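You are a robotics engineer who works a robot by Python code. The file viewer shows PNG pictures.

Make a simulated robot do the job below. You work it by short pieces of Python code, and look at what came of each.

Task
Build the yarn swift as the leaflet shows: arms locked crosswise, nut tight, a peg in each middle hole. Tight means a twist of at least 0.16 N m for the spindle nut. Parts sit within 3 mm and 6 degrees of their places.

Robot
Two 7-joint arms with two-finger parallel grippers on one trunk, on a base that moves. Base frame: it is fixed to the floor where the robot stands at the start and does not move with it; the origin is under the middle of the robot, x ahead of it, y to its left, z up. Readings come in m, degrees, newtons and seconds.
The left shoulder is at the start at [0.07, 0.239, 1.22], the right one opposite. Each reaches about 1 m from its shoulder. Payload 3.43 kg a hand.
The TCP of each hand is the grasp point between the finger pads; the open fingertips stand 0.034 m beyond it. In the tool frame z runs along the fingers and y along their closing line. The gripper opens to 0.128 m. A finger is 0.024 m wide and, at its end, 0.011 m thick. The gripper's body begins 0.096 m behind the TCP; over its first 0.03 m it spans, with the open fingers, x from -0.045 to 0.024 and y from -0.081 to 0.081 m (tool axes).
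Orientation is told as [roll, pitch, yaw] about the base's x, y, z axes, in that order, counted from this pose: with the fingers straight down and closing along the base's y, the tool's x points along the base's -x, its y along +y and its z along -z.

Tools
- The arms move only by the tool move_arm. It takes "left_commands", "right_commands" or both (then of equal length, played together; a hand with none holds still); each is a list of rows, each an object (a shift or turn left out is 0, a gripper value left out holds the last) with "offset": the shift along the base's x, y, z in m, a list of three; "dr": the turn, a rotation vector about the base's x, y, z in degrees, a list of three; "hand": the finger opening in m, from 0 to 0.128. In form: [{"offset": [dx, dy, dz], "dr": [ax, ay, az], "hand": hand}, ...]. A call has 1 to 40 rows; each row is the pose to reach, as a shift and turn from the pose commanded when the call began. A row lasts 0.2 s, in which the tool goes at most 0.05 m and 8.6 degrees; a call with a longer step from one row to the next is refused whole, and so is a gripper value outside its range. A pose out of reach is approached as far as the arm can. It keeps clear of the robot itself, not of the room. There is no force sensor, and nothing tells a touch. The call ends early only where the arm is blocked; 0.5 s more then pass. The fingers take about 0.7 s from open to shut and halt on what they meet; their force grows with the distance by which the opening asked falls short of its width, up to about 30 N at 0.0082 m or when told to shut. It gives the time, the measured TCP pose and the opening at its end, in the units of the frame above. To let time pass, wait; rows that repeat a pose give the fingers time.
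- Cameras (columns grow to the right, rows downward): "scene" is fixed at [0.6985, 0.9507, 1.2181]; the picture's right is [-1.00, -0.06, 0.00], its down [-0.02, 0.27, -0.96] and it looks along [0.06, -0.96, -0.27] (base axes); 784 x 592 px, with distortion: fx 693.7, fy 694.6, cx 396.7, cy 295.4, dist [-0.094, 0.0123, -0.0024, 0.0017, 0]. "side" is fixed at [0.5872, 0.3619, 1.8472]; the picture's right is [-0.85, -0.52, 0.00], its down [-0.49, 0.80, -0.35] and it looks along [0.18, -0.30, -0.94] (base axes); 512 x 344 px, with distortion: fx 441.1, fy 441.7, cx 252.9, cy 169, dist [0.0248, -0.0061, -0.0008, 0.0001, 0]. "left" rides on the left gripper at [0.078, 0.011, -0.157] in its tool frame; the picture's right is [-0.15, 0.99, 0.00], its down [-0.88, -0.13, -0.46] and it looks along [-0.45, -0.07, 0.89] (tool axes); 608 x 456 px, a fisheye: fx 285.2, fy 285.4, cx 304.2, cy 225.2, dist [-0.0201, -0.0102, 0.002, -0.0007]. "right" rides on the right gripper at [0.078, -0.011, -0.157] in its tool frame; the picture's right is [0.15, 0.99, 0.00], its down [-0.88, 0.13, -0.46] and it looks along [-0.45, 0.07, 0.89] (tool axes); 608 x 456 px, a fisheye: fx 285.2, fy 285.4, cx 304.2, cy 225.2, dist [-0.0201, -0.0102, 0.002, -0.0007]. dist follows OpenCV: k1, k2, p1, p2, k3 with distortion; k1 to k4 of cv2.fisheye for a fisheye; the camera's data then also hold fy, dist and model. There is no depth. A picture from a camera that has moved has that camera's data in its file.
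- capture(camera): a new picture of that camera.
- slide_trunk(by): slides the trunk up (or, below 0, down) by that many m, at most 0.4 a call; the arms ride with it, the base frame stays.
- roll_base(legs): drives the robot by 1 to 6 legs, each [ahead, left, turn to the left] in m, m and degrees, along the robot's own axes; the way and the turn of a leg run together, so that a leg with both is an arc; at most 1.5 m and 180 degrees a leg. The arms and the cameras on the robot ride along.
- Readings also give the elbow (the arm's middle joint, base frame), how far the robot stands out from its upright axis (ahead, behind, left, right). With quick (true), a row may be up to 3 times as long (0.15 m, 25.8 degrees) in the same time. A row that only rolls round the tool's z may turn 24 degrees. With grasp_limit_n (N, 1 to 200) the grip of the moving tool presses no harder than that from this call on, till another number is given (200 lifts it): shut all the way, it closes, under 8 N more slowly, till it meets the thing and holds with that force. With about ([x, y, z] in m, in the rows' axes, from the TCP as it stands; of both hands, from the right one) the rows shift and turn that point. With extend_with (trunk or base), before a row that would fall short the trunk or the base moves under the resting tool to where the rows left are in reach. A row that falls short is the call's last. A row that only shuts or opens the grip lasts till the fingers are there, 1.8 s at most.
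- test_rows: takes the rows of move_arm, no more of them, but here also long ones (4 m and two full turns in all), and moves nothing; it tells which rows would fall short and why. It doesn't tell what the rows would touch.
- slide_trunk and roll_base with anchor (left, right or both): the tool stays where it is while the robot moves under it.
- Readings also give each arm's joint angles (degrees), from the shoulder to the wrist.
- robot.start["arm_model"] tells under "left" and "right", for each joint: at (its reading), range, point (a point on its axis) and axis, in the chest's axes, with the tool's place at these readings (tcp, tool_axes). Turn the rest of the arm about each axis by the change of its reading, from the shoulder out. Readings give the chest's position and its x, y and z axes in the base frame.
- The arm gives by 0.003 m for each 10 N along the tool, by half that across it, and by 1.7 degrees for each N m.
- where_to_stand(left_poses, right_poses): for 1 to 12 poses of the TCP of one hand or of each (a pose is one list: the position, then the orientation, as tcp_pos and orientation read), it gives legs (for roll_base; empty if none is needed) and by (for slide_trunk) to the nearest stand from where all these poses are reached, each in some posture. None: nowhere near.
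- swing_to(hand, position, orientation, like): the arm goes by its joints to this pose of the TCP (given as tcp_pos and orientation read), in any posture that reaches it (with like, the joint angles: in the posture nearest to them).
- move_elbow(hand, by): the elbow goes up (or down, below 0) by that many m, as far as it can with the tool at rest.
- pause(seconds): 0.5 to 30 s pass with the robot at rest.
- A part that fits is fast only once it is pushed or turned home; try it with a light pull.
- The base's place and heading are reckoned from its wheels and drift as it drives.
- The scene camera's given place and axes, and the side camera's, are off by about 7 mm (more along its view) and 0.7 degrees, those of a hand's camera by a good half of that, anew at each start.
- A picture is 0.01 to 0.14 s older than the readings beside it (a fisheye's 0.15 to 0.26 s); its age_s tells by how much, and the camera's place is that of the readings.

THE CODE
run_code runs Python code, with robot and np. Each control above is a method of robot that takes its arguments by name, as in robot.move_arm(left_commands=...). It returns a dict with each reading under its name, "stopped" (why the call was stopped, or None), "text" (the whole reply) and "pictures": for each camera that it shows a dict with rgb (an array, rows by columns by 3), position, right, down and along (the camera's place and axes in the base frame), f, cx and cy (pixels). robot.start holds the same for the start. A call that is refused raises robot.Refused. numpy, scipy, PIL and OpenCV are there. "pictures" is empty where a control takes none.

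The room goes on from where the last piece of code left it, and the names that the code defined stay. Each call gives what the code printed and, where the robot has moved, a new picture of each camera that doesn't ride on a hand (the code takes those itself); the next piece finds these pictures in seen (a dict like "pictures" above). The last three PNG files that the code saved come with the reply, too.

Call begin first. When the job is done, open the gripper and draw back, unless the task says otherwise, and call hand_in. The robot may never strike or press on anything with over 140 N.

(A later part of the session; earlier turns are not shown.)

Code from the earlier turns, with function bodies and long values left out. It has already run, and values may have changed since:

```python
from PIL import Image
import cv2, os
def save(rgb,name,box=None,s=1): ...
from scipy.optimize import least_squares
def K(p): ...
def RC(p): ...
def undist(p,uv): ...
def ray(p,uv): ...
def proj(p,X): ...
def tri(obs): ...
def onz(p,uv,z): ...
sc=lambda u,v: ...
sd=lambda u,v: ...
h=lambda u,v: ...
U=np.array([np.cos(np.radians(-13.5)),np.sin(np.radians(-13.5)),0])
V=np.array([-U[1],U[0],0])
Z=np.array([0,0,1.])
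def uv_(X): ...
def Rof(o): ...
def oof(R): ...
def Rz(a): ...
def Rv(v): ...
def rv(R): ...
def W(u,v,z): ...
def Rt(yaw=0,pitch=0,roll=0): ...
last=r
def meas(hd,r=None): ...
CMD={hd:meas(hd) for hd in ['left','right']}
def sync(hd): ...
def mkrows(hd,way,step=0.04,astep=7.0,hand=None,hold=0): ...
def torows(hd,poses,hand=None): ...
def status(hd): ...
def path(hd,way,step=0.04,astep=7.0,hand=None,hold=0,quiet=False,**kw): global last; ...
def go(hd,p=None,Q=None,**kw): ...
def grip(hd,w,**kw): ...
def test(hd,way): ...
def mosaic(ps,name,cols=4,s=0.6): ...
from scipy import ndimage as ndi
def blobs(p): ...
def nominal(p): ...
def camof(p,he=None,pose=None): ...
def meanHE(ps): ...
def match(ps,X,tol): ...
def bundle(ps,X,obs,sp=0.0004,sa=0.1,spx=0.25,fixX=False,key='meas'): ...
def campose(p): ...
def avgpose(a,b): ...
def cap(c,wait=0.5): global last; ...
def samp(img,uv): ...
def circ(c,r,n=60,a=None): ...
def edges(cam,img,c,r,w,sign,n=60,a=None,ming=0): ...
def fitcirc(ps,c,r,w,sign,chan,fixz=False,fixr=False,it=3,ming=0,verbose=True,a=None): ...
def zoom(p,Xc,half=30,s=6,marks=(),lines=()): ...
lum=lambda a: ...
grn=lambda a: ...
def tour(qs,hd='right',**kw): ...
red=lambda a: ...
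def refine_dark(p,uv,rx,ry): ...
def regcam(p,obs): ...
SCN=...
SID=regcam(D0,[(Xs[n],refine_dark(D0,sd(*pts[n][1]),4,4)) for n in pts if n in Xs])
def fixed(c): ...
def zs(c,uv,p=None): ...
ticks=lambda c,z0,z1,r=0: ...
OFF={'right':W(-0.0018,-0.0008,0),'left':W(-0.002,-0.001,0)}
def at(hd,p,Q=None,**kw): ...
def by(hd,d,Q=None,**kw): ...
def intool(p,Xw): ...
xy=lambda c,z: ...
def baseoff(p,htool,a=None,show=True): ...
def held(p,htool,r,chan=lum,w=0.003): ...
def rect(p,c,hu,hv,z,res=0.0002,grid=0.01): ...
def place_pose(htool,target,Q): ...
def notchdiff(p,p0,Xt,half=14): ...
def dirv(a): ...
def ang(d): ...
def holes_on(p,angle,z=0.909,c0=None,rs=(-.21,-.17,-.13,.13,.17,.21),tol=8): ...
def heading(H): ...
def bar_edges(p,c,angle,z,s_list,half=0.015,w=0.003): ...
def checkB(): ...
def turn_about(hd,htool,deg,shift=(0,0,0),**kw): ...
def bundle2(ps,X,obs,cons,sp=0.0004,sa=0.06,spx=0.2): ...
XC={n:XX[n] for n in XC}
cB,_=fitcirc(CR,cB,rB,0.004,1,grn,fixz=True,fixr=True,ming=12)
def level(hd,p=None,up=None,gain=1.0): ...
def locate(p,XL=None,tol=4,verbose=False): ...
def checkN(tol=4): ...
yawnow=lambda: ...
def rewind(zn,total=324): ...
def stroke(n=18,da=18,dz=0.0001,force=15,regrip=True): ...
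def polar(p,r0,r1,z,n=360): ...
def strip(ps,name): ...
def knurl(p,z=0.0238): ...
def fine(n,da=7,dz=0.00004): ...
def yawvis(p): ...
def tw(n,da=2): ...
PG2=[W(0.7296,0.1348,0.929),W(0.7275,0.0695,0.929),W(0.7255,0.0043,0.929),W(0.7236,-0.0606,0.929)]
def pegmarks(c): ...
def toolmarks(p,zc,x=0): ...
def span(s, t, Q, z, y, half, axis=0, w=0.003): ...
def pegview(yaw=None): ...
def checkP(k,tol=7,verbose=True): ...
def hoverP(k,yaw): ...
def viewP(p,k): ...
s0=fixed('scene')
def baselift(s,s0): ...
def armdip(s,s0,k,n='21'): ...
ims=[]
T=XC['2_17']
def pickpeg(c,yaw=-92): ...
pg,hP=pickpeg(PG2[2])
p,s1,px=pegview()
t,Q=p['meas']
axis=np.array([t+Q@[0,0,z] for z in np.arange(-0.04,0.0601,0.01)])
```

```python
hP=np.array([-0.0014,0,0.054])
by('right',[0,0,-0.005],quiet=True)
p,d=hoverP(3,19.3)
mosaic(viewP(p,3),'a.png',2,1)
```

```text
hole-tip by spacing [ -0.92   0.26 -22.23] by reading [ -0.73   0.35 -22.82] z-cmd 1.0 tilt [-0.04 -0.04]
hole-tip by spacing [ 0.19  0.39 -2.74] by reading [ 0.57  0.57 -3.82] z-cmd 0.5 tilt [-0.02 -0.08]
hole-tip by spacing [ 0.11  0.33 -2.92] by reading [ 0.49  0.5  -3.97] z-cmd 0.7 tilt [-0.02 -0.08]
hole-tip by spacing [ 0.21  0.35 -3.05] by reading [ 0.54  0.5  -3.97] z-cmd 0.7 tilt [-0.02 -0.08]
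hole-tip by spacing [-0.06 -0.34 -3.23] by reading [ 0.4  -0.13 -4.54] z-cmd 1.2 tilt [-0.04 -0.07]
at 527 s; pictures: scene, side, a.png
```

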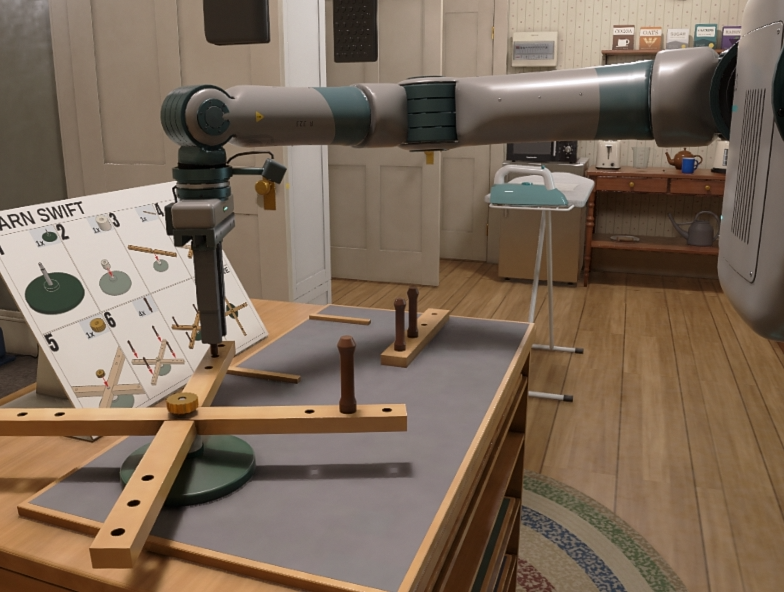

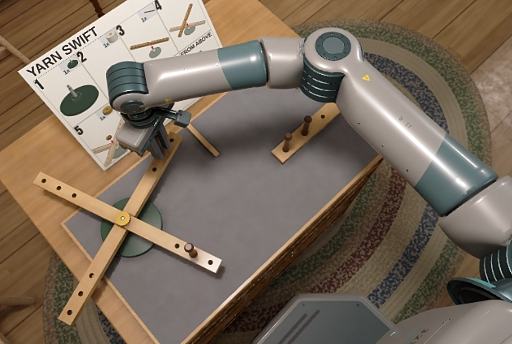

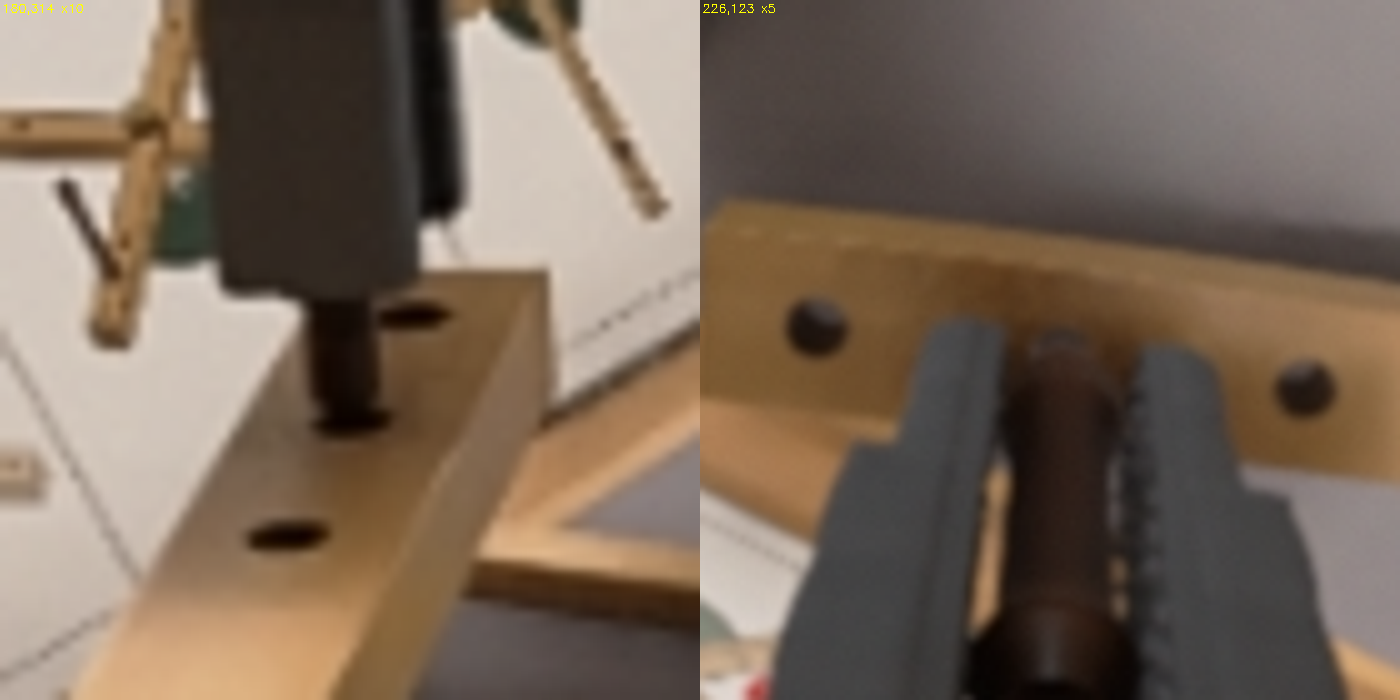

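```python
def insert(k,steps=(2,2,2,2,3,3,2,1.5,1.2,1.2,1.2,1.2)):
    ims=[]; p,d,d1=checkP(k,tol=10); z0=p['meas'][0][2]; e0=d1[2]
    for dz in steps:
        lat=xy(d1,0)*0.5 if np.linalg.norm(d1[:2])>0.0004 else np.zeros(3)
        by('right',lat-Z*dz*1e-3,step=0.002,quiet=True); p,d,d1=checkP(k,tol=10)
        if d is None: break
        dip=(z0-p['meas'][0][2])-(d1[2]-e0); print('    depth %.1f dip %.1f'%(d1[2]*1e3,dip*1e3))
        ims.append(np.clip(zoom(fixed('scene'),XC[f'{k}_17']+Z*0.005,20,8)*1.6,0,255).astype(np.uint8))
        if dip>0.0017: break
    mosaic(ims,'a.png',6,1)
insert(3)
```

```text
hole-tip by spacing [-0.22 -0.41 -2.9 ] by reading [ 0.36 -0.14 -4.54] z-cmd 1.2 tilt [-0.04 -0.06]
hole-tip by spacing [-0.59 -0.2  -1.63] by reading [ 0.11  0.12 -3.63] z-cmd 2.3 tilt [-0.03 -0.07]
    depth -1.6 dip -0.4
hole-tip by spacing [0.16 0.44 0.2 ] by reading [ 0.41  0.55 -0.51] z-cmd 1.2 tilt [-0.02 -0.05]
    depth 0.2 dip 0.9
hole-tip by spacing [-0.11  0.12  2.5 ] by reading [0.38 0.34 1.16] z-cmd 1.5 tilt [-0.06 -0.04]
    depth 2.5 dip 0.3
hole-tip by spacing [-0.15  0.13  4.39] by reading [0.35 0.36 3.03] z-cmd 1.7 tilt [-0.02 -0.09]
    depth 4.4 dip 0.3
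hole-tip by spacing [-0.2   0.03  7.74] by reading [0.46 0.33 5.96] z-cmd 1.7 tilt [-0.03 -0.08]
    depth 7.7 dip -0.1
hole-tip by spacing [ 0.22 -0.26 10.57] by reading [ 0.58 -0.1   9.62] z-cmd 1.1 tilt [-0.    0.05]
    depth 10.6 dip 0.7
hole-tip by spacing [-0.2  -0.13 13.31] by reading [ 0.71  0.29 10.95] z-cmd 1.8 tilt [-0.07 -0.03]
    depth 13.3 dip -0.7
hole-tip by spacing [-0.48  0.33 13.92] by reading [-0.45  0.34 13.84] z-cmd 0.4 tilt [-0.06 -0.07]
    depth 13.9 dip 1.6
hole-tip by spacing [ 0.29 -0.06 15.29] by reading [ 0.97  0.25 13.54] z-cmd 1.9 tilt [-0.04 -0.04]
    depth 15.3 dip -0.1
hole-tip by spacing [-0.2   0.26 15.96] by reading [ 0.15  0.42 15.05] z-cmd 1.6 tilt [-0.05  0.  ]
    depth 16.0 dip 0.7
neighbour not found 3_13 106.0797447616122
at 539 s; pictures: scene, side, a.png
```

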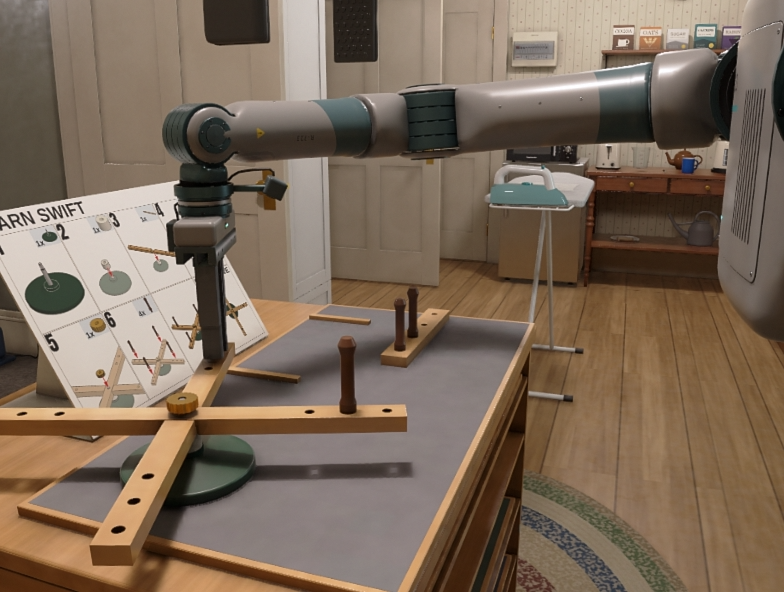

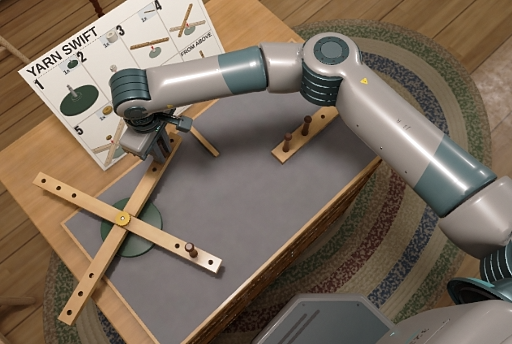

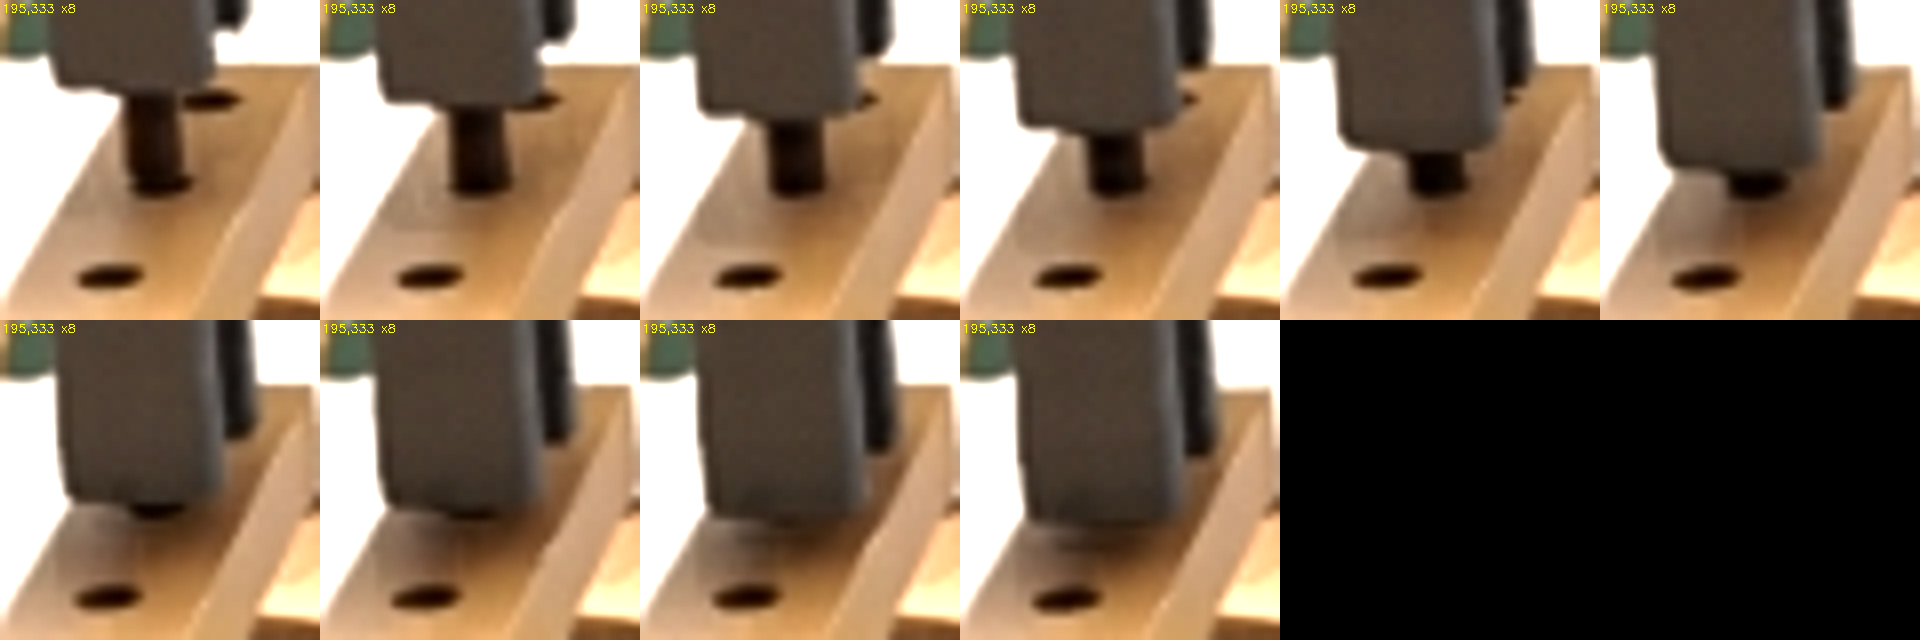

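```python
grip('right',0.036,quiet=True)
by('right',[0,0,0.125],step=0.02)
go('right',W(0.72,0.25,1.09),Rt(-60))
s1=fixed('scene'); T=XC['3_17']
Image.fromarray(zoom(s1,T+Z*0.035,50,9,marks=[ticks(T,T[2],T[2]+0.08),circ(T,0.0094,16)])).save('a.png')
def pose6(p,Q): return [float(x) for x in np.r_[p,oof(Q)]]
PS=[pose6(xy(XC['0_17'],z),Rt(-70)) for z in (0.945,1.08)]+[pose6(xy(XC['1_17'],z),Rt(19)) for z in (0.945,1.08)]+[pose6(xy(PG2[i],0.896),Rt(-92)) for i in (0,1)]
print(robot.where_to_stand(right_poses=PS)['text'])
print(last['text'])
p=cap('right'); save(p['rgb'],'b.png',s=1.5)
```

```text
right uvz [0.9053 0.3615 1.0711] ori [-0.1 -0.1 19.3] err mm [-3.1 -1.7  1.5] deg [-0.  -0.2 -0. ] open 0.0358 J [93.6, 12.8, -83.4, 70.3, -89.3, 98.0, -141.4]
right uvz [0.7193 0.2485 1.0929] ori [  0.4  -0.2 -60.1] err mm [-0.7 -1.5  2.9] deg [ 0.  -0.4 -0.1] open 0.0358 J [96.1, 37.3, -81.5, 117.4, -80.5, 98.5, -38.8]
legs: [[0.0, 0.0, 60.0]]
by: 0.0
time_s: 544.0
left_tcp_pos: [0.7583, 0.5955, 1.2713]
left_orientation: [-0.1, 0.1, -13.5]
left_opening: 0.1279
left_joint angles: [129.1, 65.6, -87.7, 121.0, -54.7, 112.5, -117.0]
left_elbow: [0.652, 0.8828, 1.3641]
right_tcp_pos: [0.7574, 0.0737, 1.0929]
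right_orientation: [0.4, -0.2, -73.6]
right_opening: 0.0358
right_joint angles: [96.1, 37.3, -81.5, 117.4, -80.5, 98.5, -38.8]
right_elbow: [0.5943, -0.2219, 1.2737]
right joints allow a turn about the tool's z of: [210.0, -130.0]
trunk travel left (down, up): [-0.709, 0.231]
robot x, y, heading: [0.2857, 0.3386, -13.7]
stands out: [0.584, 0.299, 0.691, 0.545]
chest position: [0.2938, 0.3402, 1.2318]
chest axes: [[0.9725, -0.2329, -0.0034], [0.2329, 0.9725, -0.0008], [0.0035, 0.0, 1.0]]
at 544 s; pictures: scene, side, a.png, b.png
```

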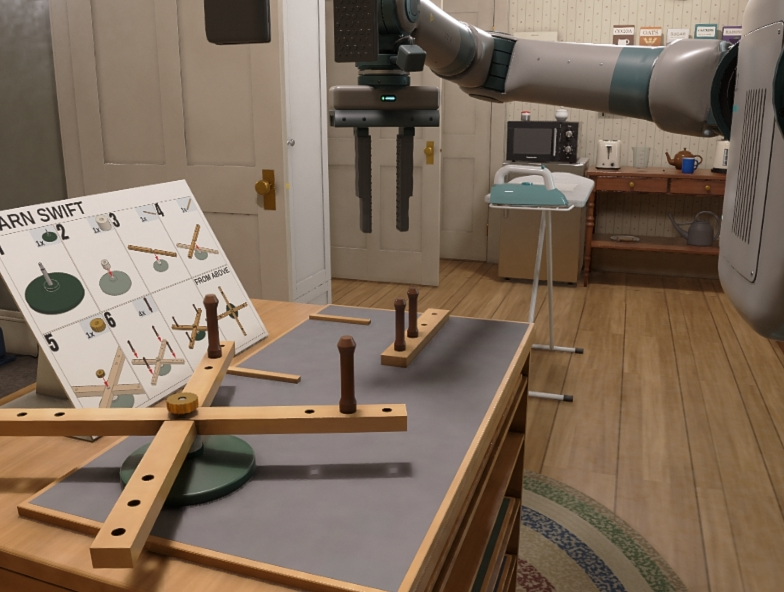

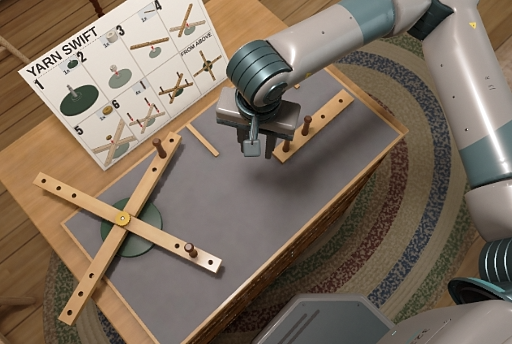

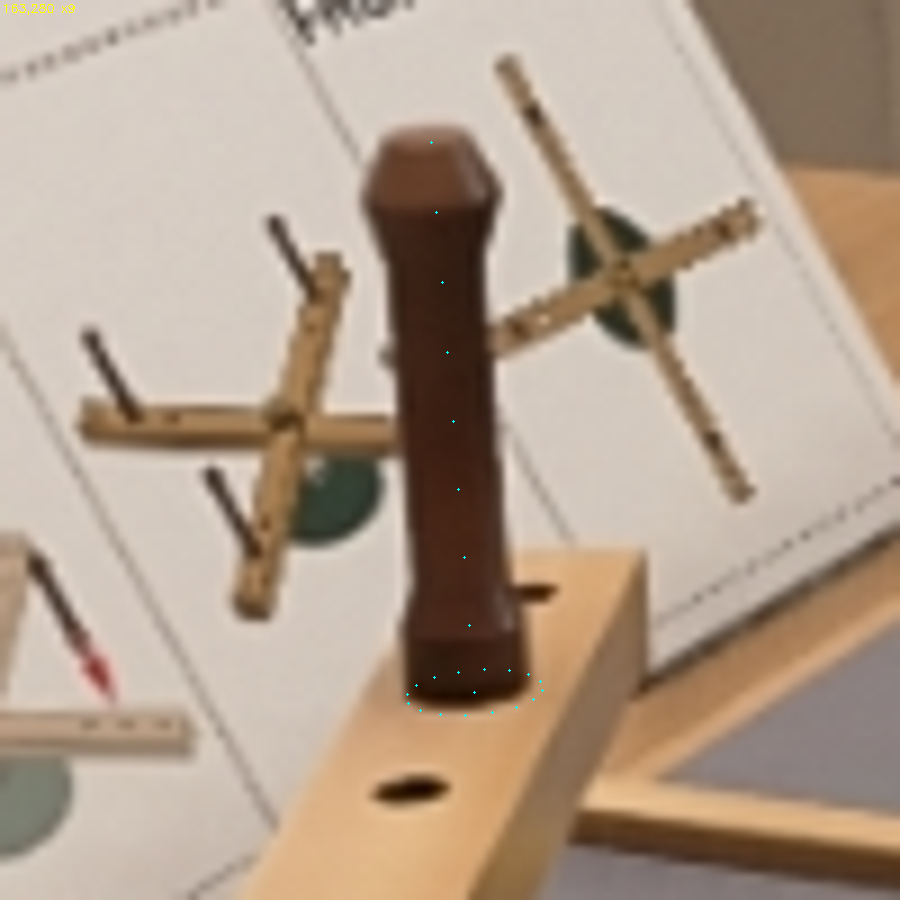

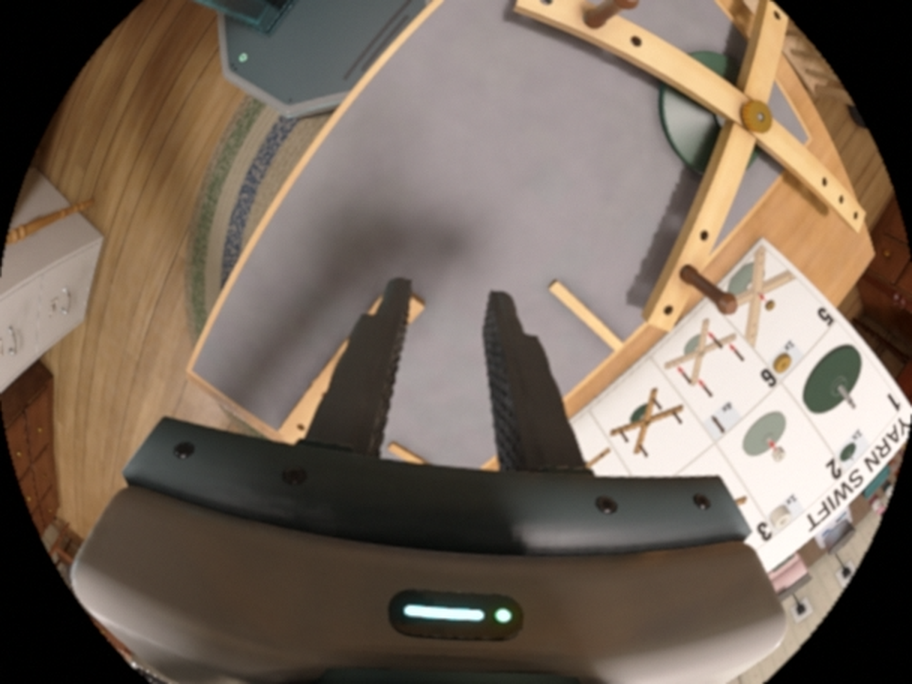

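```python
print(test('left',[(W(0.52,0.82,1.30),Rt())]))
sync('left'); go('left',W(0.52,0.82,1.30),Rt())
go('right',W(0.70,0.22,1.12),Rt(-90))
last=robot.roll_base(legs=[[0,0.12,0],[0,0,30]]); print(last['text'])
last=robot.pause(seconds=1.5); sync('left'); sync('right'); status('right')
p=cap('right'); save(p['rgb'],'b.png',s=1.5)
```

```text
every row is in reach
left uvz [0.5193 0.8222 1.3007] ori [ 0.2  0.1 -0.1] err mm [-0.7  2.2  0.7] deg [ 0.2  0.1 -0.1] open 0.1279 J [169.1, 73.1, -122.6, 122.3, -47.8, 115.5, -127.4]
right uvz [0.6993 0.2192 1.1221] ori [  0.1  -0.1 -89.8] err mm [-0.7 -0.8  2.1] deg [-0.1 -0.1  0.2] open 0.0358 J [100.8, 41.7, -81.5, 120.1, -75.3, 99.3, -9.9]
time_s: 550.1
left_tcp_pos: [0.4943, 0.9523, 1.2998]
left_orientation: [0.1, 0.0, 17.1]
left_opening: 0.1279
left_joint angles: [169.0, 73.1, -122.4, 122.3, -47.7, 115.5, -127.3]
left_elbow: [0.2392, 1.1009, 1.3733]
right_tcp_pos: [0.8426, 0.4302, 1.1222]
right_orientation: [0.1, -0.3, -72.6]
right_opening: 0.0358
right_joint angles: [100.8, 41.8, -81.5, 120.1, -75.3, 99.4, -10.0]
right_elbow: [0.8477, 0.0944, 1.2972]
trunk travel left (down, up): [-0.708, 0.232]
robot x, y, heading: [0.3196, 0.4567, 17.1]
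stands out: [0.56, 0.299, 0.724, 0.572]
chest position: [0.3165, 0.4573, 1.2287]
chest axes: [[0.9558, 0.2941, -0.0025], [-0.2941, 0.9558, -0.0017], [0.0019, 0.0023, 1.0]]
right uvz [0.7195 0.6146 1.1219] ori [  0.2  -0.2 -59.1] err mm [0. 0. 0.] deg [0. 0. 0.] open 0.0358 J [100.8, 41.8, -81.5, 120.1, -75.3, 99.3, -10.0]
at 552 s; pictures: scene, side, b.png
```

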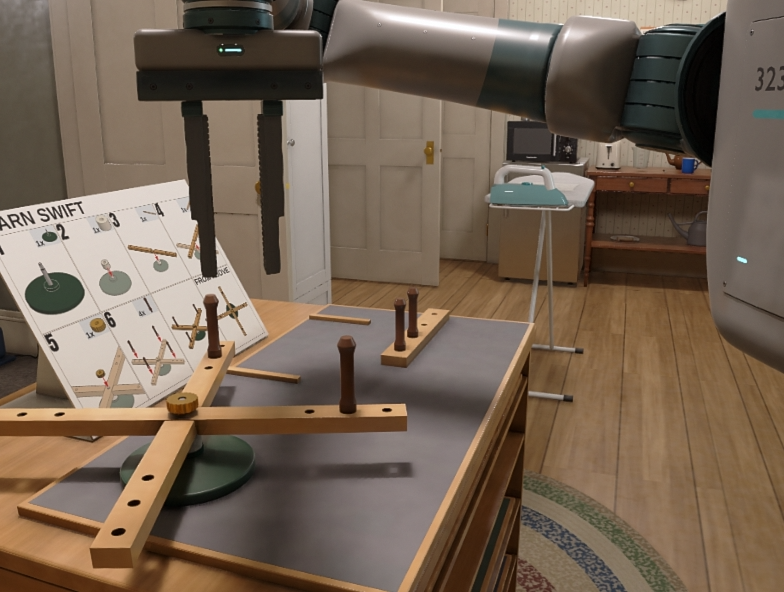

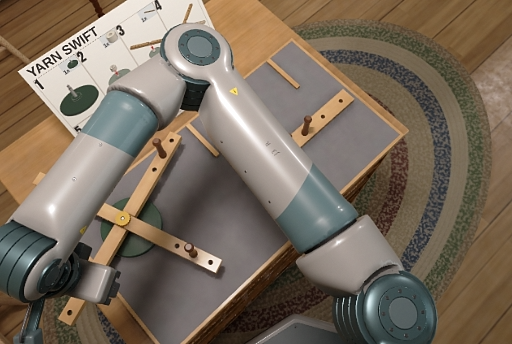

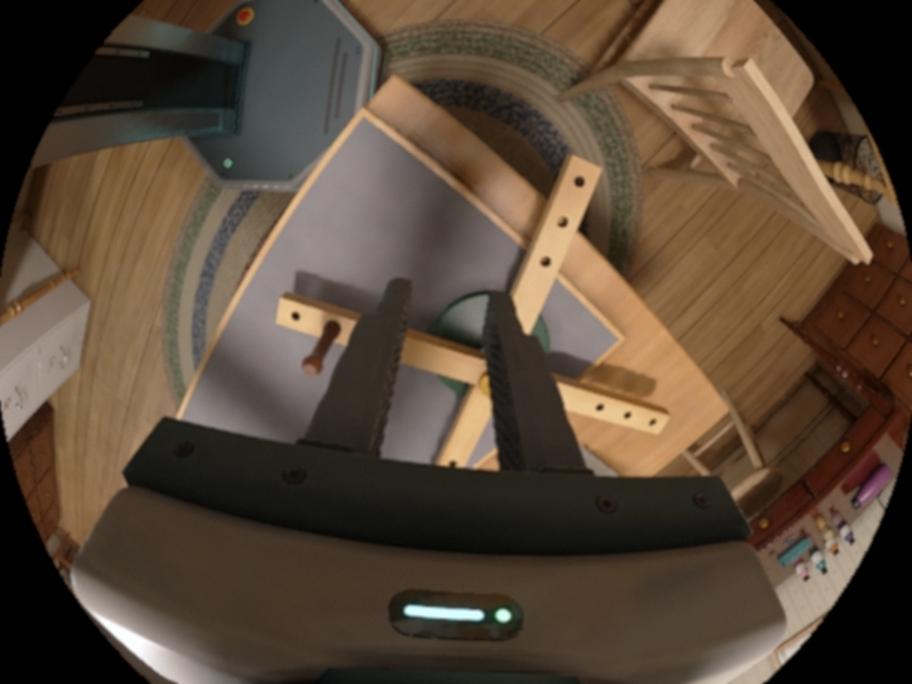

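```python
def planar(x,P,c): return (Rz(x[2])@(np.atleast_2d(P)-xy(c,0)).T).T.squeeze()+xy(c,0)+np.array([x[0],x[1],0])*1e-3
s1=fixed('scene')
ob=[(n,refine_dark(s1,proj(SCN,XC[n]),8,4)) for n in ['0_13','0_17','1_13','1_17','1_21','2_13','2_21','3_13']]
s=least_squares(lambda x:np.r_[np.concatenate([proj(SCN,planar(x,XC[n],cB))-q for n,q in ob]),x[:2]*0.3],np.zeros(3),loss='soft_l1',f_scale=0.3); print('cross moved',s.x,s.fun.round(1))
XC={n:planar(s.x,XC[n],cB) for n in XC}
OFF['right']=np.zeros(3)
go('right',W(0.85,0.52,1.10),Rt(-60)); p2=cap('right')
for q in (p,p2): q['blobs']=blobs(q)
ob=match([p,p2],XC,9); cms=[camof(p),camof(p2)]
s=least_squares(lambda x:np.concatenate([proj(cms[i],planar(x,XC[n],cB)+Z*x[3]*1e-3)-q for i,n,q in ob]),np.zeros(4),loss='soft_l1',f_scale=0.3); print('drift',s.x,len(ob),s.fun.std())
DR=s.x.copy(); cB_old=cB.copy()
mv=lambda P:planar(DR,P,cB_old)+Z*DR[3]*1e-3
XC={n:mv(XC[n]) for n in XC}; PG2=[mv(c) for c in PG2]; cB=mv(cB)
for C in (SCN,SID):
    M=Rz(DR[2])@RC(C); C['position']=mv(C['position']); C['right'],C['down'],C['along']=M.T
print(test('right',[(W(0.74,0.25,1.09),Rt(-92)),(xy(PG2[1],1.07),Rt(-92)),(xy(PG2[1],1.0)-V*0.081,Rt(-92)),(xy(PG2[1],0.896),Rt(-92))]))
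print(test('right',[(xy(XC['0_17'],1.08),Rt(-70)),(xy(XC['0_17'],0.945),Rt(-70))]))
print(test('right',[(xy(XC['1_17'],1.08),Rt(19)),(xy(XC['1_17'],0.945),Rt(19))]))
```

```text
cross moved [ 0.3859 -0.217  -0.2617] [ 0.1  1.2 -0.3  1.8  0.1  0.1  0.  -0.2 -0.3 -0.2  0.6 -0.2 -0.2 -0.9  0.9  0.5  0.1 -0.1]
right uvz [0.8495 0.52   1.0994] ori [ -0.3   0.1 -60.2] err mm [-0.5 -0.  -0.6] deg [-0.1  0.3 -0.2] open 0.0358 J [97.1, 55.4, -82.2, 108.1, -81.7, 101.6, -35.3]
drift [-1.6369  0.5333  0.0163 -0.1111] 15 0.278609331696306
every row is in reach
every row is in reach
every row is in reach
at 555 s; pictures: scene, side
```

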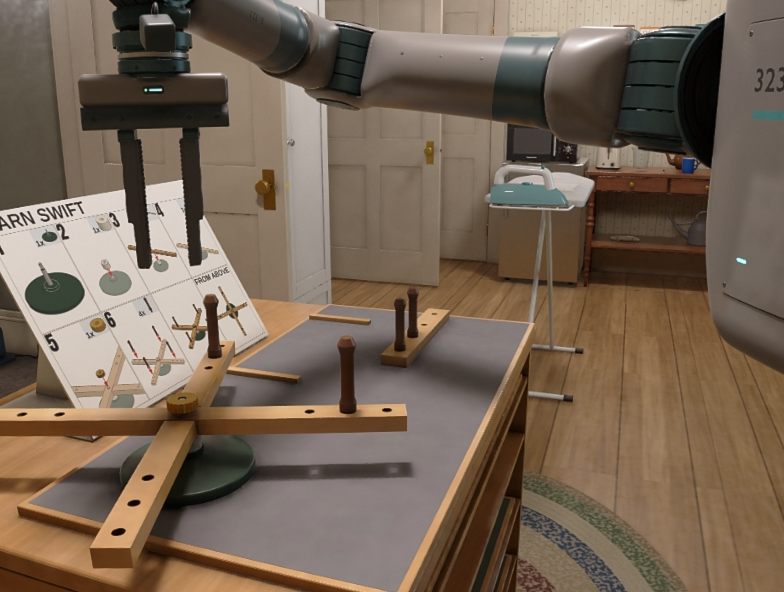

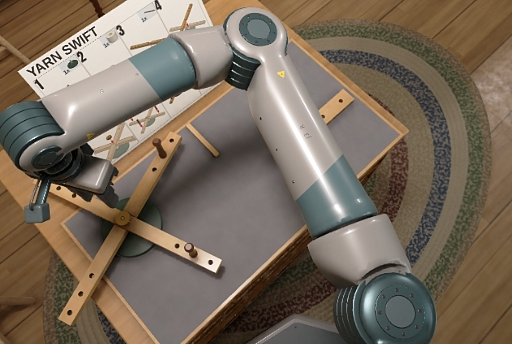

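```python
for n in ('0_13','0_17','0_21'): XC[n][2]=0.9097
go('right',W(0.76,0.25,1.09),Rt(-92))
pg,hP=pickpeg(PG2[1])
go('right',W(0.72,0.39,1.095),Rt(-40))
p,s1,px=pegview(); t,Q=p['meas']; print(hP)
axis=np.array([t+Q@[0,0,z] for z in np.arange(-0.04,0.0601,0.01)])
mosaic([zoom(s1,t+Q@[0,0,0.025],42,10,marks=[axis]),zoom(pg,pg['meas'][0],70,6,marks=toolmarks(pg,hP[2]-0.0174))],'a.png',2,1)
```

```text
right uvz [0.7602 0.2489 1.0884] ori [  0.    0.5 -92.1] err mm [ 0.2 -1.1 -1.6] deg [ 0.5 -0.  -0.1] open 0.0358 J [95.5, 96.0, -76.8, 128.6, -78.5, 104.4, -23.3]
c [0.7283 0.0681 0.9289] r 0.00931 med res mm 0.04 n [60]
c [0.7283 0.0681 0.9289] r 0.0093 med res mm 0.04 n [60]
off [0.0005 0.0005 0.0002]
right uvz [0.7276 0.0685 0.8976] ori [ -0.1  -0.1 -92.2] err mm [-0.9  0.2  0.3] deg [ 0.1  0.1 -0.2] open 0.0358 J [85.9, 116.8, -105.6, 118.7, -98.1, 72.3, -54.3]
right uvz [0.7278 0.0684 0.898 ] ori [ -0.2  -0.1 -92.1] err mm [-0.7  0.   0.7] deg [ 0.1  0.2 -0.1] open 0.0181 J [85.8, 116.7, -105.5, 118.6, -97.9, 72.4, -54.3]
collar in tool [-0.0005  0.0004  0.0375]
right uvz [0.7188 0.3908 1.0946] ori [ -0.2   0.3 -40. ] err mm [-1.2  0.8 -0.4] deg [0.  0.4 0. ] open 0.0181 J [84.5, 75.7, -65.2, 137.2, -76.2, 104.0, -46.4]
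finger (np.float64(-0.06), np.float64(25.59)) (np.float64(-0.03), np.float64(25.3)) pin (np.float64(0.89), np.float64(8.54)) => pin x mm 0.92
[-0.0005  0.      0.0549]
at 575 s; pictures: scene, side, a.png
```

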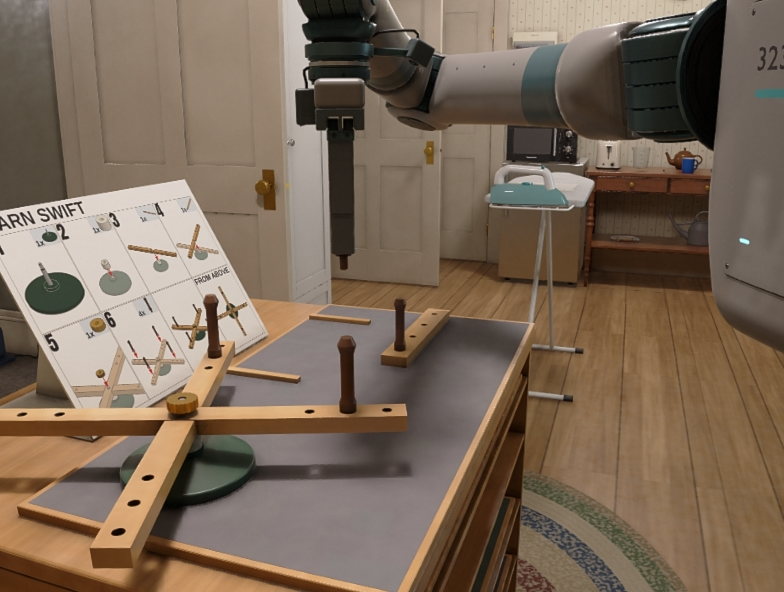

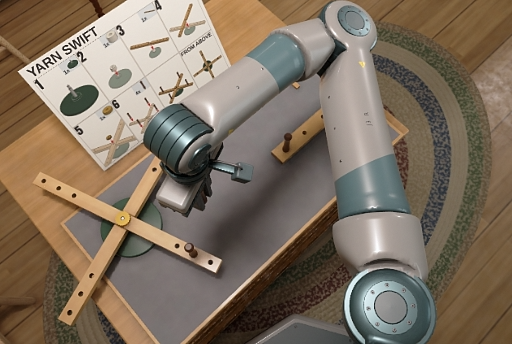

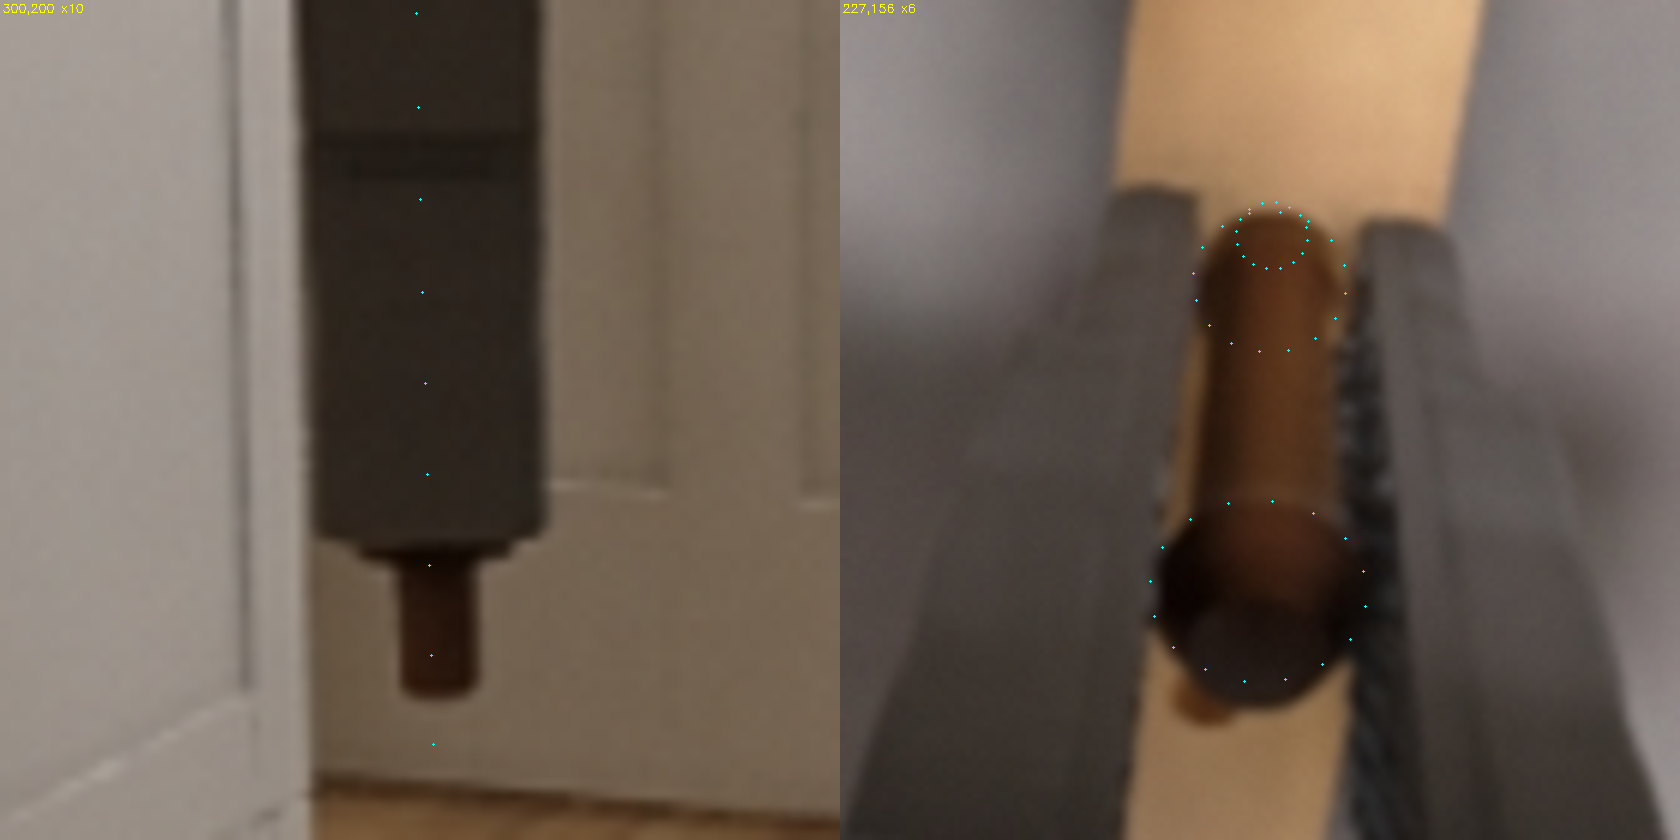

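```python
hP=np.array([0.00065,0,0.054])
def blobs(p):
    g=p['rgb'][:,:,0].astype(np.float32)
    cl=cv2.morphologyEx(g,cv2.MORPH_CLOSE,cv2.getStructuringElement(cv2.MORPH_ELLIPSE,(19,19)))
    rel=(cl-g)/np.maximum(cl,1)
    lab,n=ndi.label((rel>0.3)&(cl>60)); out=[]
    for i,s in enumerate(ndi.find_objects(lab)):
        mm=lab[s]==i+1; a=mm.sum()
        if a<8 or a>260 or a<0.5*mm.size or max(mm.shape)>2.2*min(mm.shape): continue
        big=ndi.binary_dilation(lab==i+1,iterations=2); pk=np.percentile(rel[lab==i+1],60)
        w=np.clip((rel/pk-0.25)/0.5,0,1)*big
        col=p['rgb'][ndi.binary_dilation(big)&~big].astype(float)
        if np.mean(col[:,0]-col[:,2]>18)<0.75: continue
        cy,cx=ndi.center_of_mass(w); out.append((cx,cy,w.sum()))
    return np.array(out).reshape(-1,3)
p,d=hoverP(0,-70.7)
mosaic(viewP(p,0),'a.png',2,1)
```

```text
hole-tip by spacing [  0.39  -0.99 -19.3 ] by reading [  0.52  -1.28 -20.22] z-cmd -1.1 tilt [ 0.25 -0.14]
hole-tip by spacing [-0.17  0.25 -3.77] by reading [ 0.05 -0.22 -5.16] z-cmd -0.4 tilt [-0.2  -0.12]
at 583 s; pictures: scene, side, a.png
```

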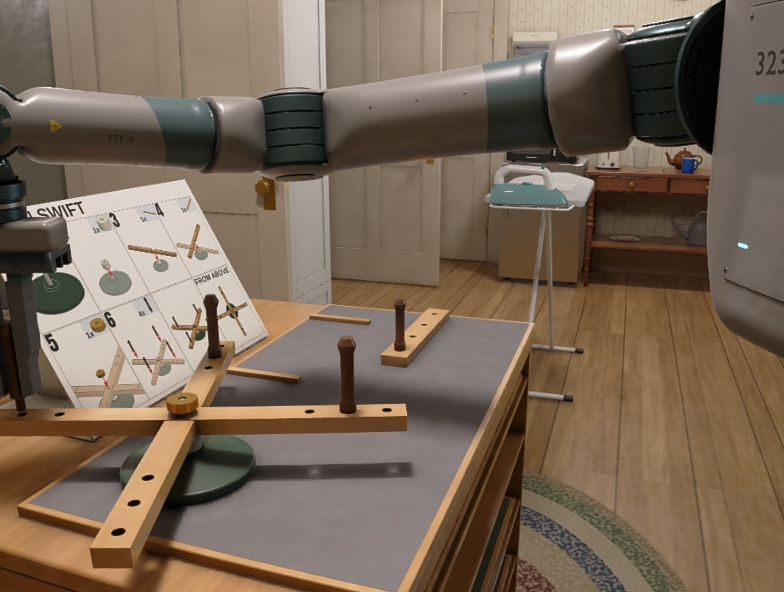

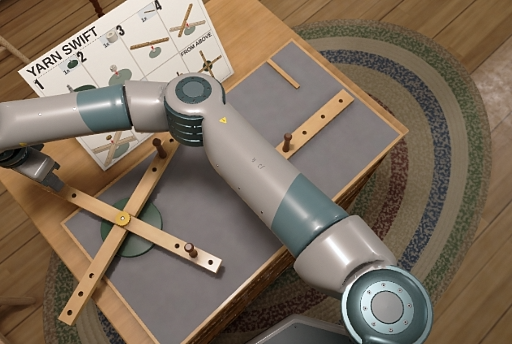

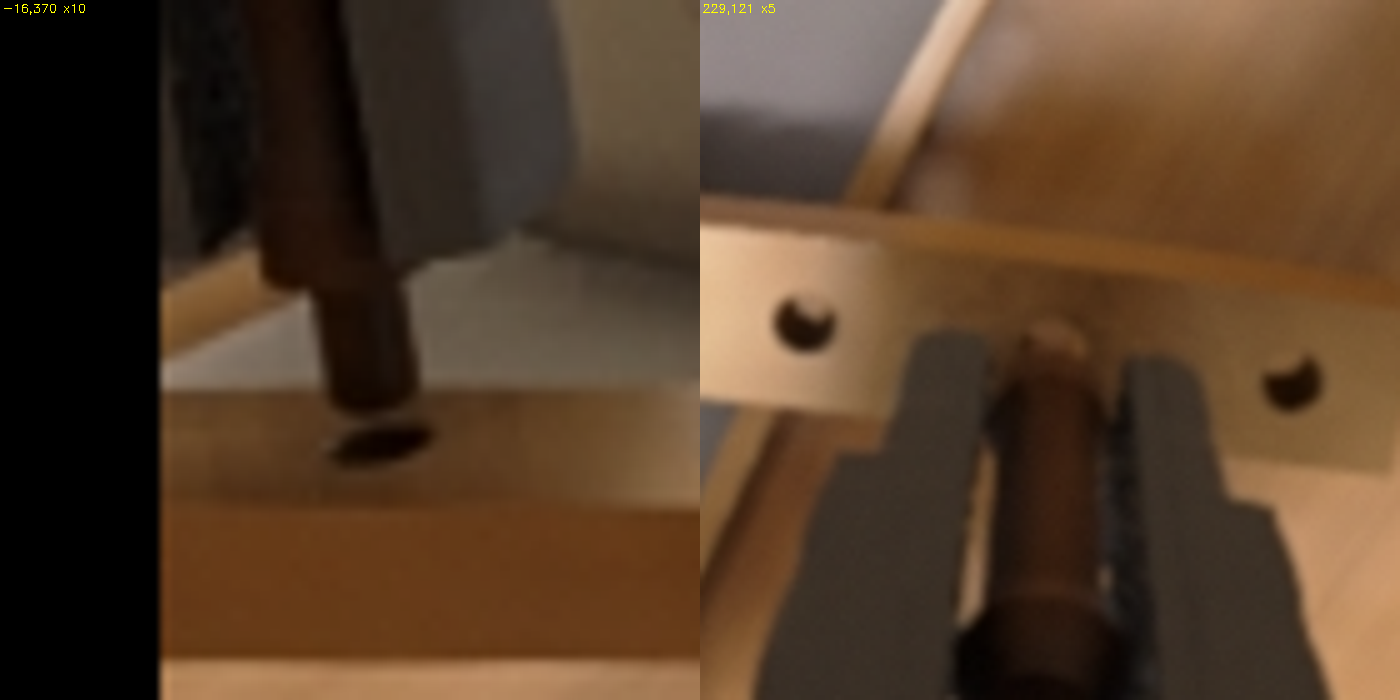

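```python
def checkP(k,tol=9,verbose=True):
    p=cap('right'); t,Q=p['meas']; p['blobs']=blobs(p)
    cm=camof(p); o=[]; zr=XC[f'{k}_17'][2]; rr=[]
    for n in (f'{k}_13',f'{k}_21'):
        q=proj(cm,XC[n]); dd=np.hypot(*(p['blobs'][:,:2]-q).T)
        if dd.min()>tol: print('neighbour not found',n,dd.min()); return p,None,None
        c=onz(cm,p['blobs'][dd.argmin(),:2],zr); af=ang(c-cm['position'])
        c,r_=fitcirc([p],c,0.005,0.003,1,red,fixz=True,verbose=False,a=af+np.linspace(-115,115,40),ming=10)
        o.append(proj(cm,c)); rr.append(round(r_*1e3,2))
    z=zr; pos=np.array(cm['position'])
    for i in range(3):
        A=onz(cm,np.array(o),z); z=pos[2]-(pos[2]-z)*0.08/np.linalg.norm(A[0]-A[1])
    tip=t+Q@hP
    d1=onz(cm,np.array(o),z).mean(0)-tip; d2=onz(cm,np.array(o),zr).mean(0)-tip
    if verbose: print('hole-tip by spacing',(uv_(d1)*1e3).round(2),'by reading',(uv_(d2)*1e3).round(2),'r',rr,'z-cmd',round((t[2]-CMD['right'][0][2])*1e3,1))
    return p,(d1+d2)/2,d1
for i in range(5):
    p,d,d1=checkP(0)
    if np.linalg.norm(d[:2])<0.00035: break
    by('right',xy(d,0)*0.6,quiet=True)
mosaic(viewP(p,0),'a.png',2,1)
```

```text
hole-tip by spacing [-0.35  0.55 -5.21] by reading [-0.33  0.52 -5.31] r [np.float64(4.9), np.float64(4.74)] z-cmd -0.2
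hole-tip by spacing [-0.33  0.59 -5.14] by reading [-0.3   0.53 -5.31] r [np.float64(4.94), np.float64(4.76)] z-cmd -0.2
hole-tip by spacing [-0.17  0.01 -5.36] by reading [-0.29  0.28 -4.56] r [np.float64(4.83), np.float64(4.77)] z-cmd -1.0
at 585 s; pictures: scene, side, a.png
```

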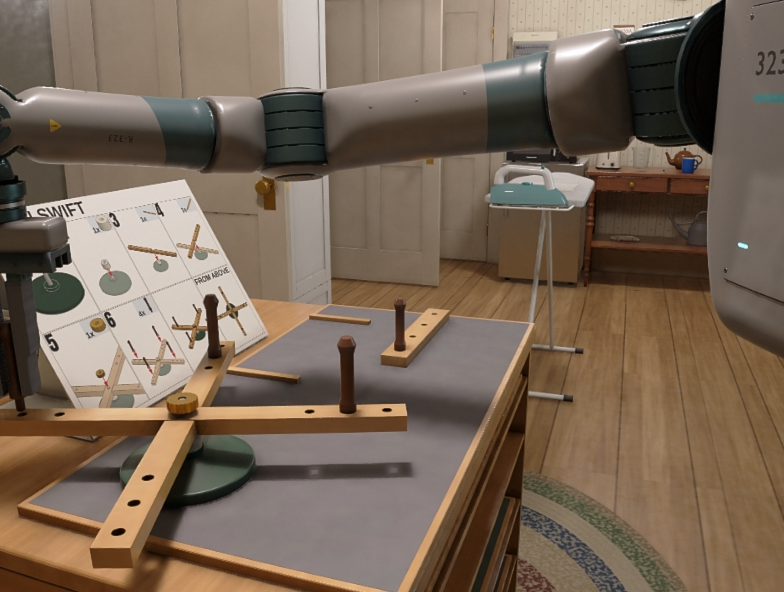

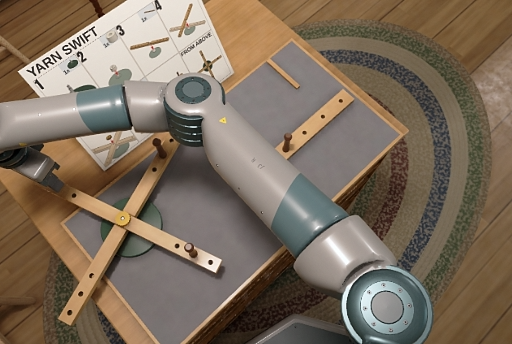

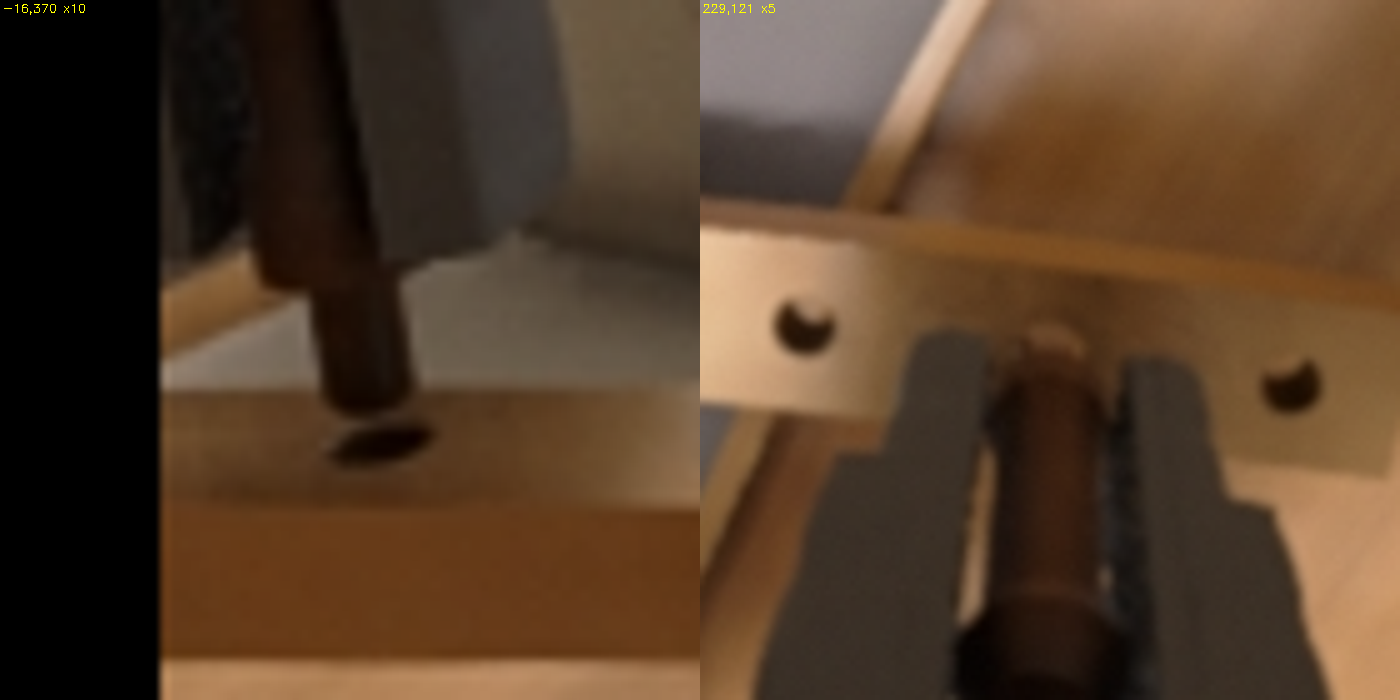

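```python
by('right',W(-0.0003,0,-0.002),quiet=True)
insert(0)
```

```text
hole-tip by spacing [-0.24  0.11 -3.57] by reading [-0.31  0.24 -3.17] r [np.float64(4.82), np.float64(4.87)] z-cmd -0.4
hole-tip by spacing [-0.38  0.77 -0.99] by reading [-0.32  0.63 -1.38] r [np.float64(4.75), np.float64(4.92)] z-cmd -0.2
    depth -1.0 dip -0.8
hole-tip by spacing [ 0.25 -0.32  0.97] by reading [0.08 0.03 1.98] r [np.float64(4.8), np.float64(4.76)] z-cmd -1.5
    depth 1.0 dip 0.6
hole-tip by spacing [0.15 0.24 2.72] by reading [0.12 0.32 2.94] r [np.float64(4.86), np.float64(4.9)] z-cmd -0.5
    depth 2.7 dip -0.2
hole-tip by spacing [0.29 0.08 4.61] by reading [0.27 0.13 4.76] r [np.float64(4.89), np.float64(4.9)] z-cmd -0.3
    depth 4.6 dip -0.3
hole-tip by spacing [ 0.28 -0.1   7.78] by reading [ 0.31 -0.17  7.59] r [np.float64(4.86), np.float64(4.77)] z-cmd -0.1
    depth 7.8 dip -0.6
hole-tip by spacing [ 0.32  0.12 10.18] by reading [ 0.33  0.11 10.15] r [np.float64(4.84), np.float64(4.88)] z-cmd 0.3
    depth 10.2 dip -0.4
hole-tip by spacing [ 0.49 -0.53 11.99] by reading [ 0.3  -0.13 13.08] r [np.float64(4.87), np.float64(4.9)] z-cmd -0.6
    depth 12.0 dip 0.7
hole-tip by spacing [ 0.39  0.14 14.13] by reading [ 0.43  0.06 13.92] r [np.float64(4.88), np.float64(4.84)] z-cmd 0.0
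    depth 14.1 dip -0.6
hole-tip by spacing [ 0.38  0.19 14.88] by reading [ 0.28  0.39 15.41] r [np.float64(4.93), np.float64(4.85)] z-cmd -0.3
    depth 14.9 dip 0.1
hole-tip by spacing [ 0.36 -0.05 14.93] by reading [ 0.05  0.6  16.65] r [np.float64(4.88), np.float64(4.87)] z-cmd -0.3
    depth 14.9 dip 1.3
hole-tip by spacing [ 0.35 -0.02 15.07] by reading [-0.    0.73 17.07] r [np.float64(4.82), np.float64(4.78)] z-cmd 0.5
    depth 15.1 dip 1.6
hole-tip by spacing [ 0.33 -0.21 14.63] by reading [-0.39  1.33 18.73] r [np.float64(4.79), np.float64(4.81)] z-cmd 0.0
    depth 14.6 dip 3.7
at 600 s; pictures: scene, side, a.png
```

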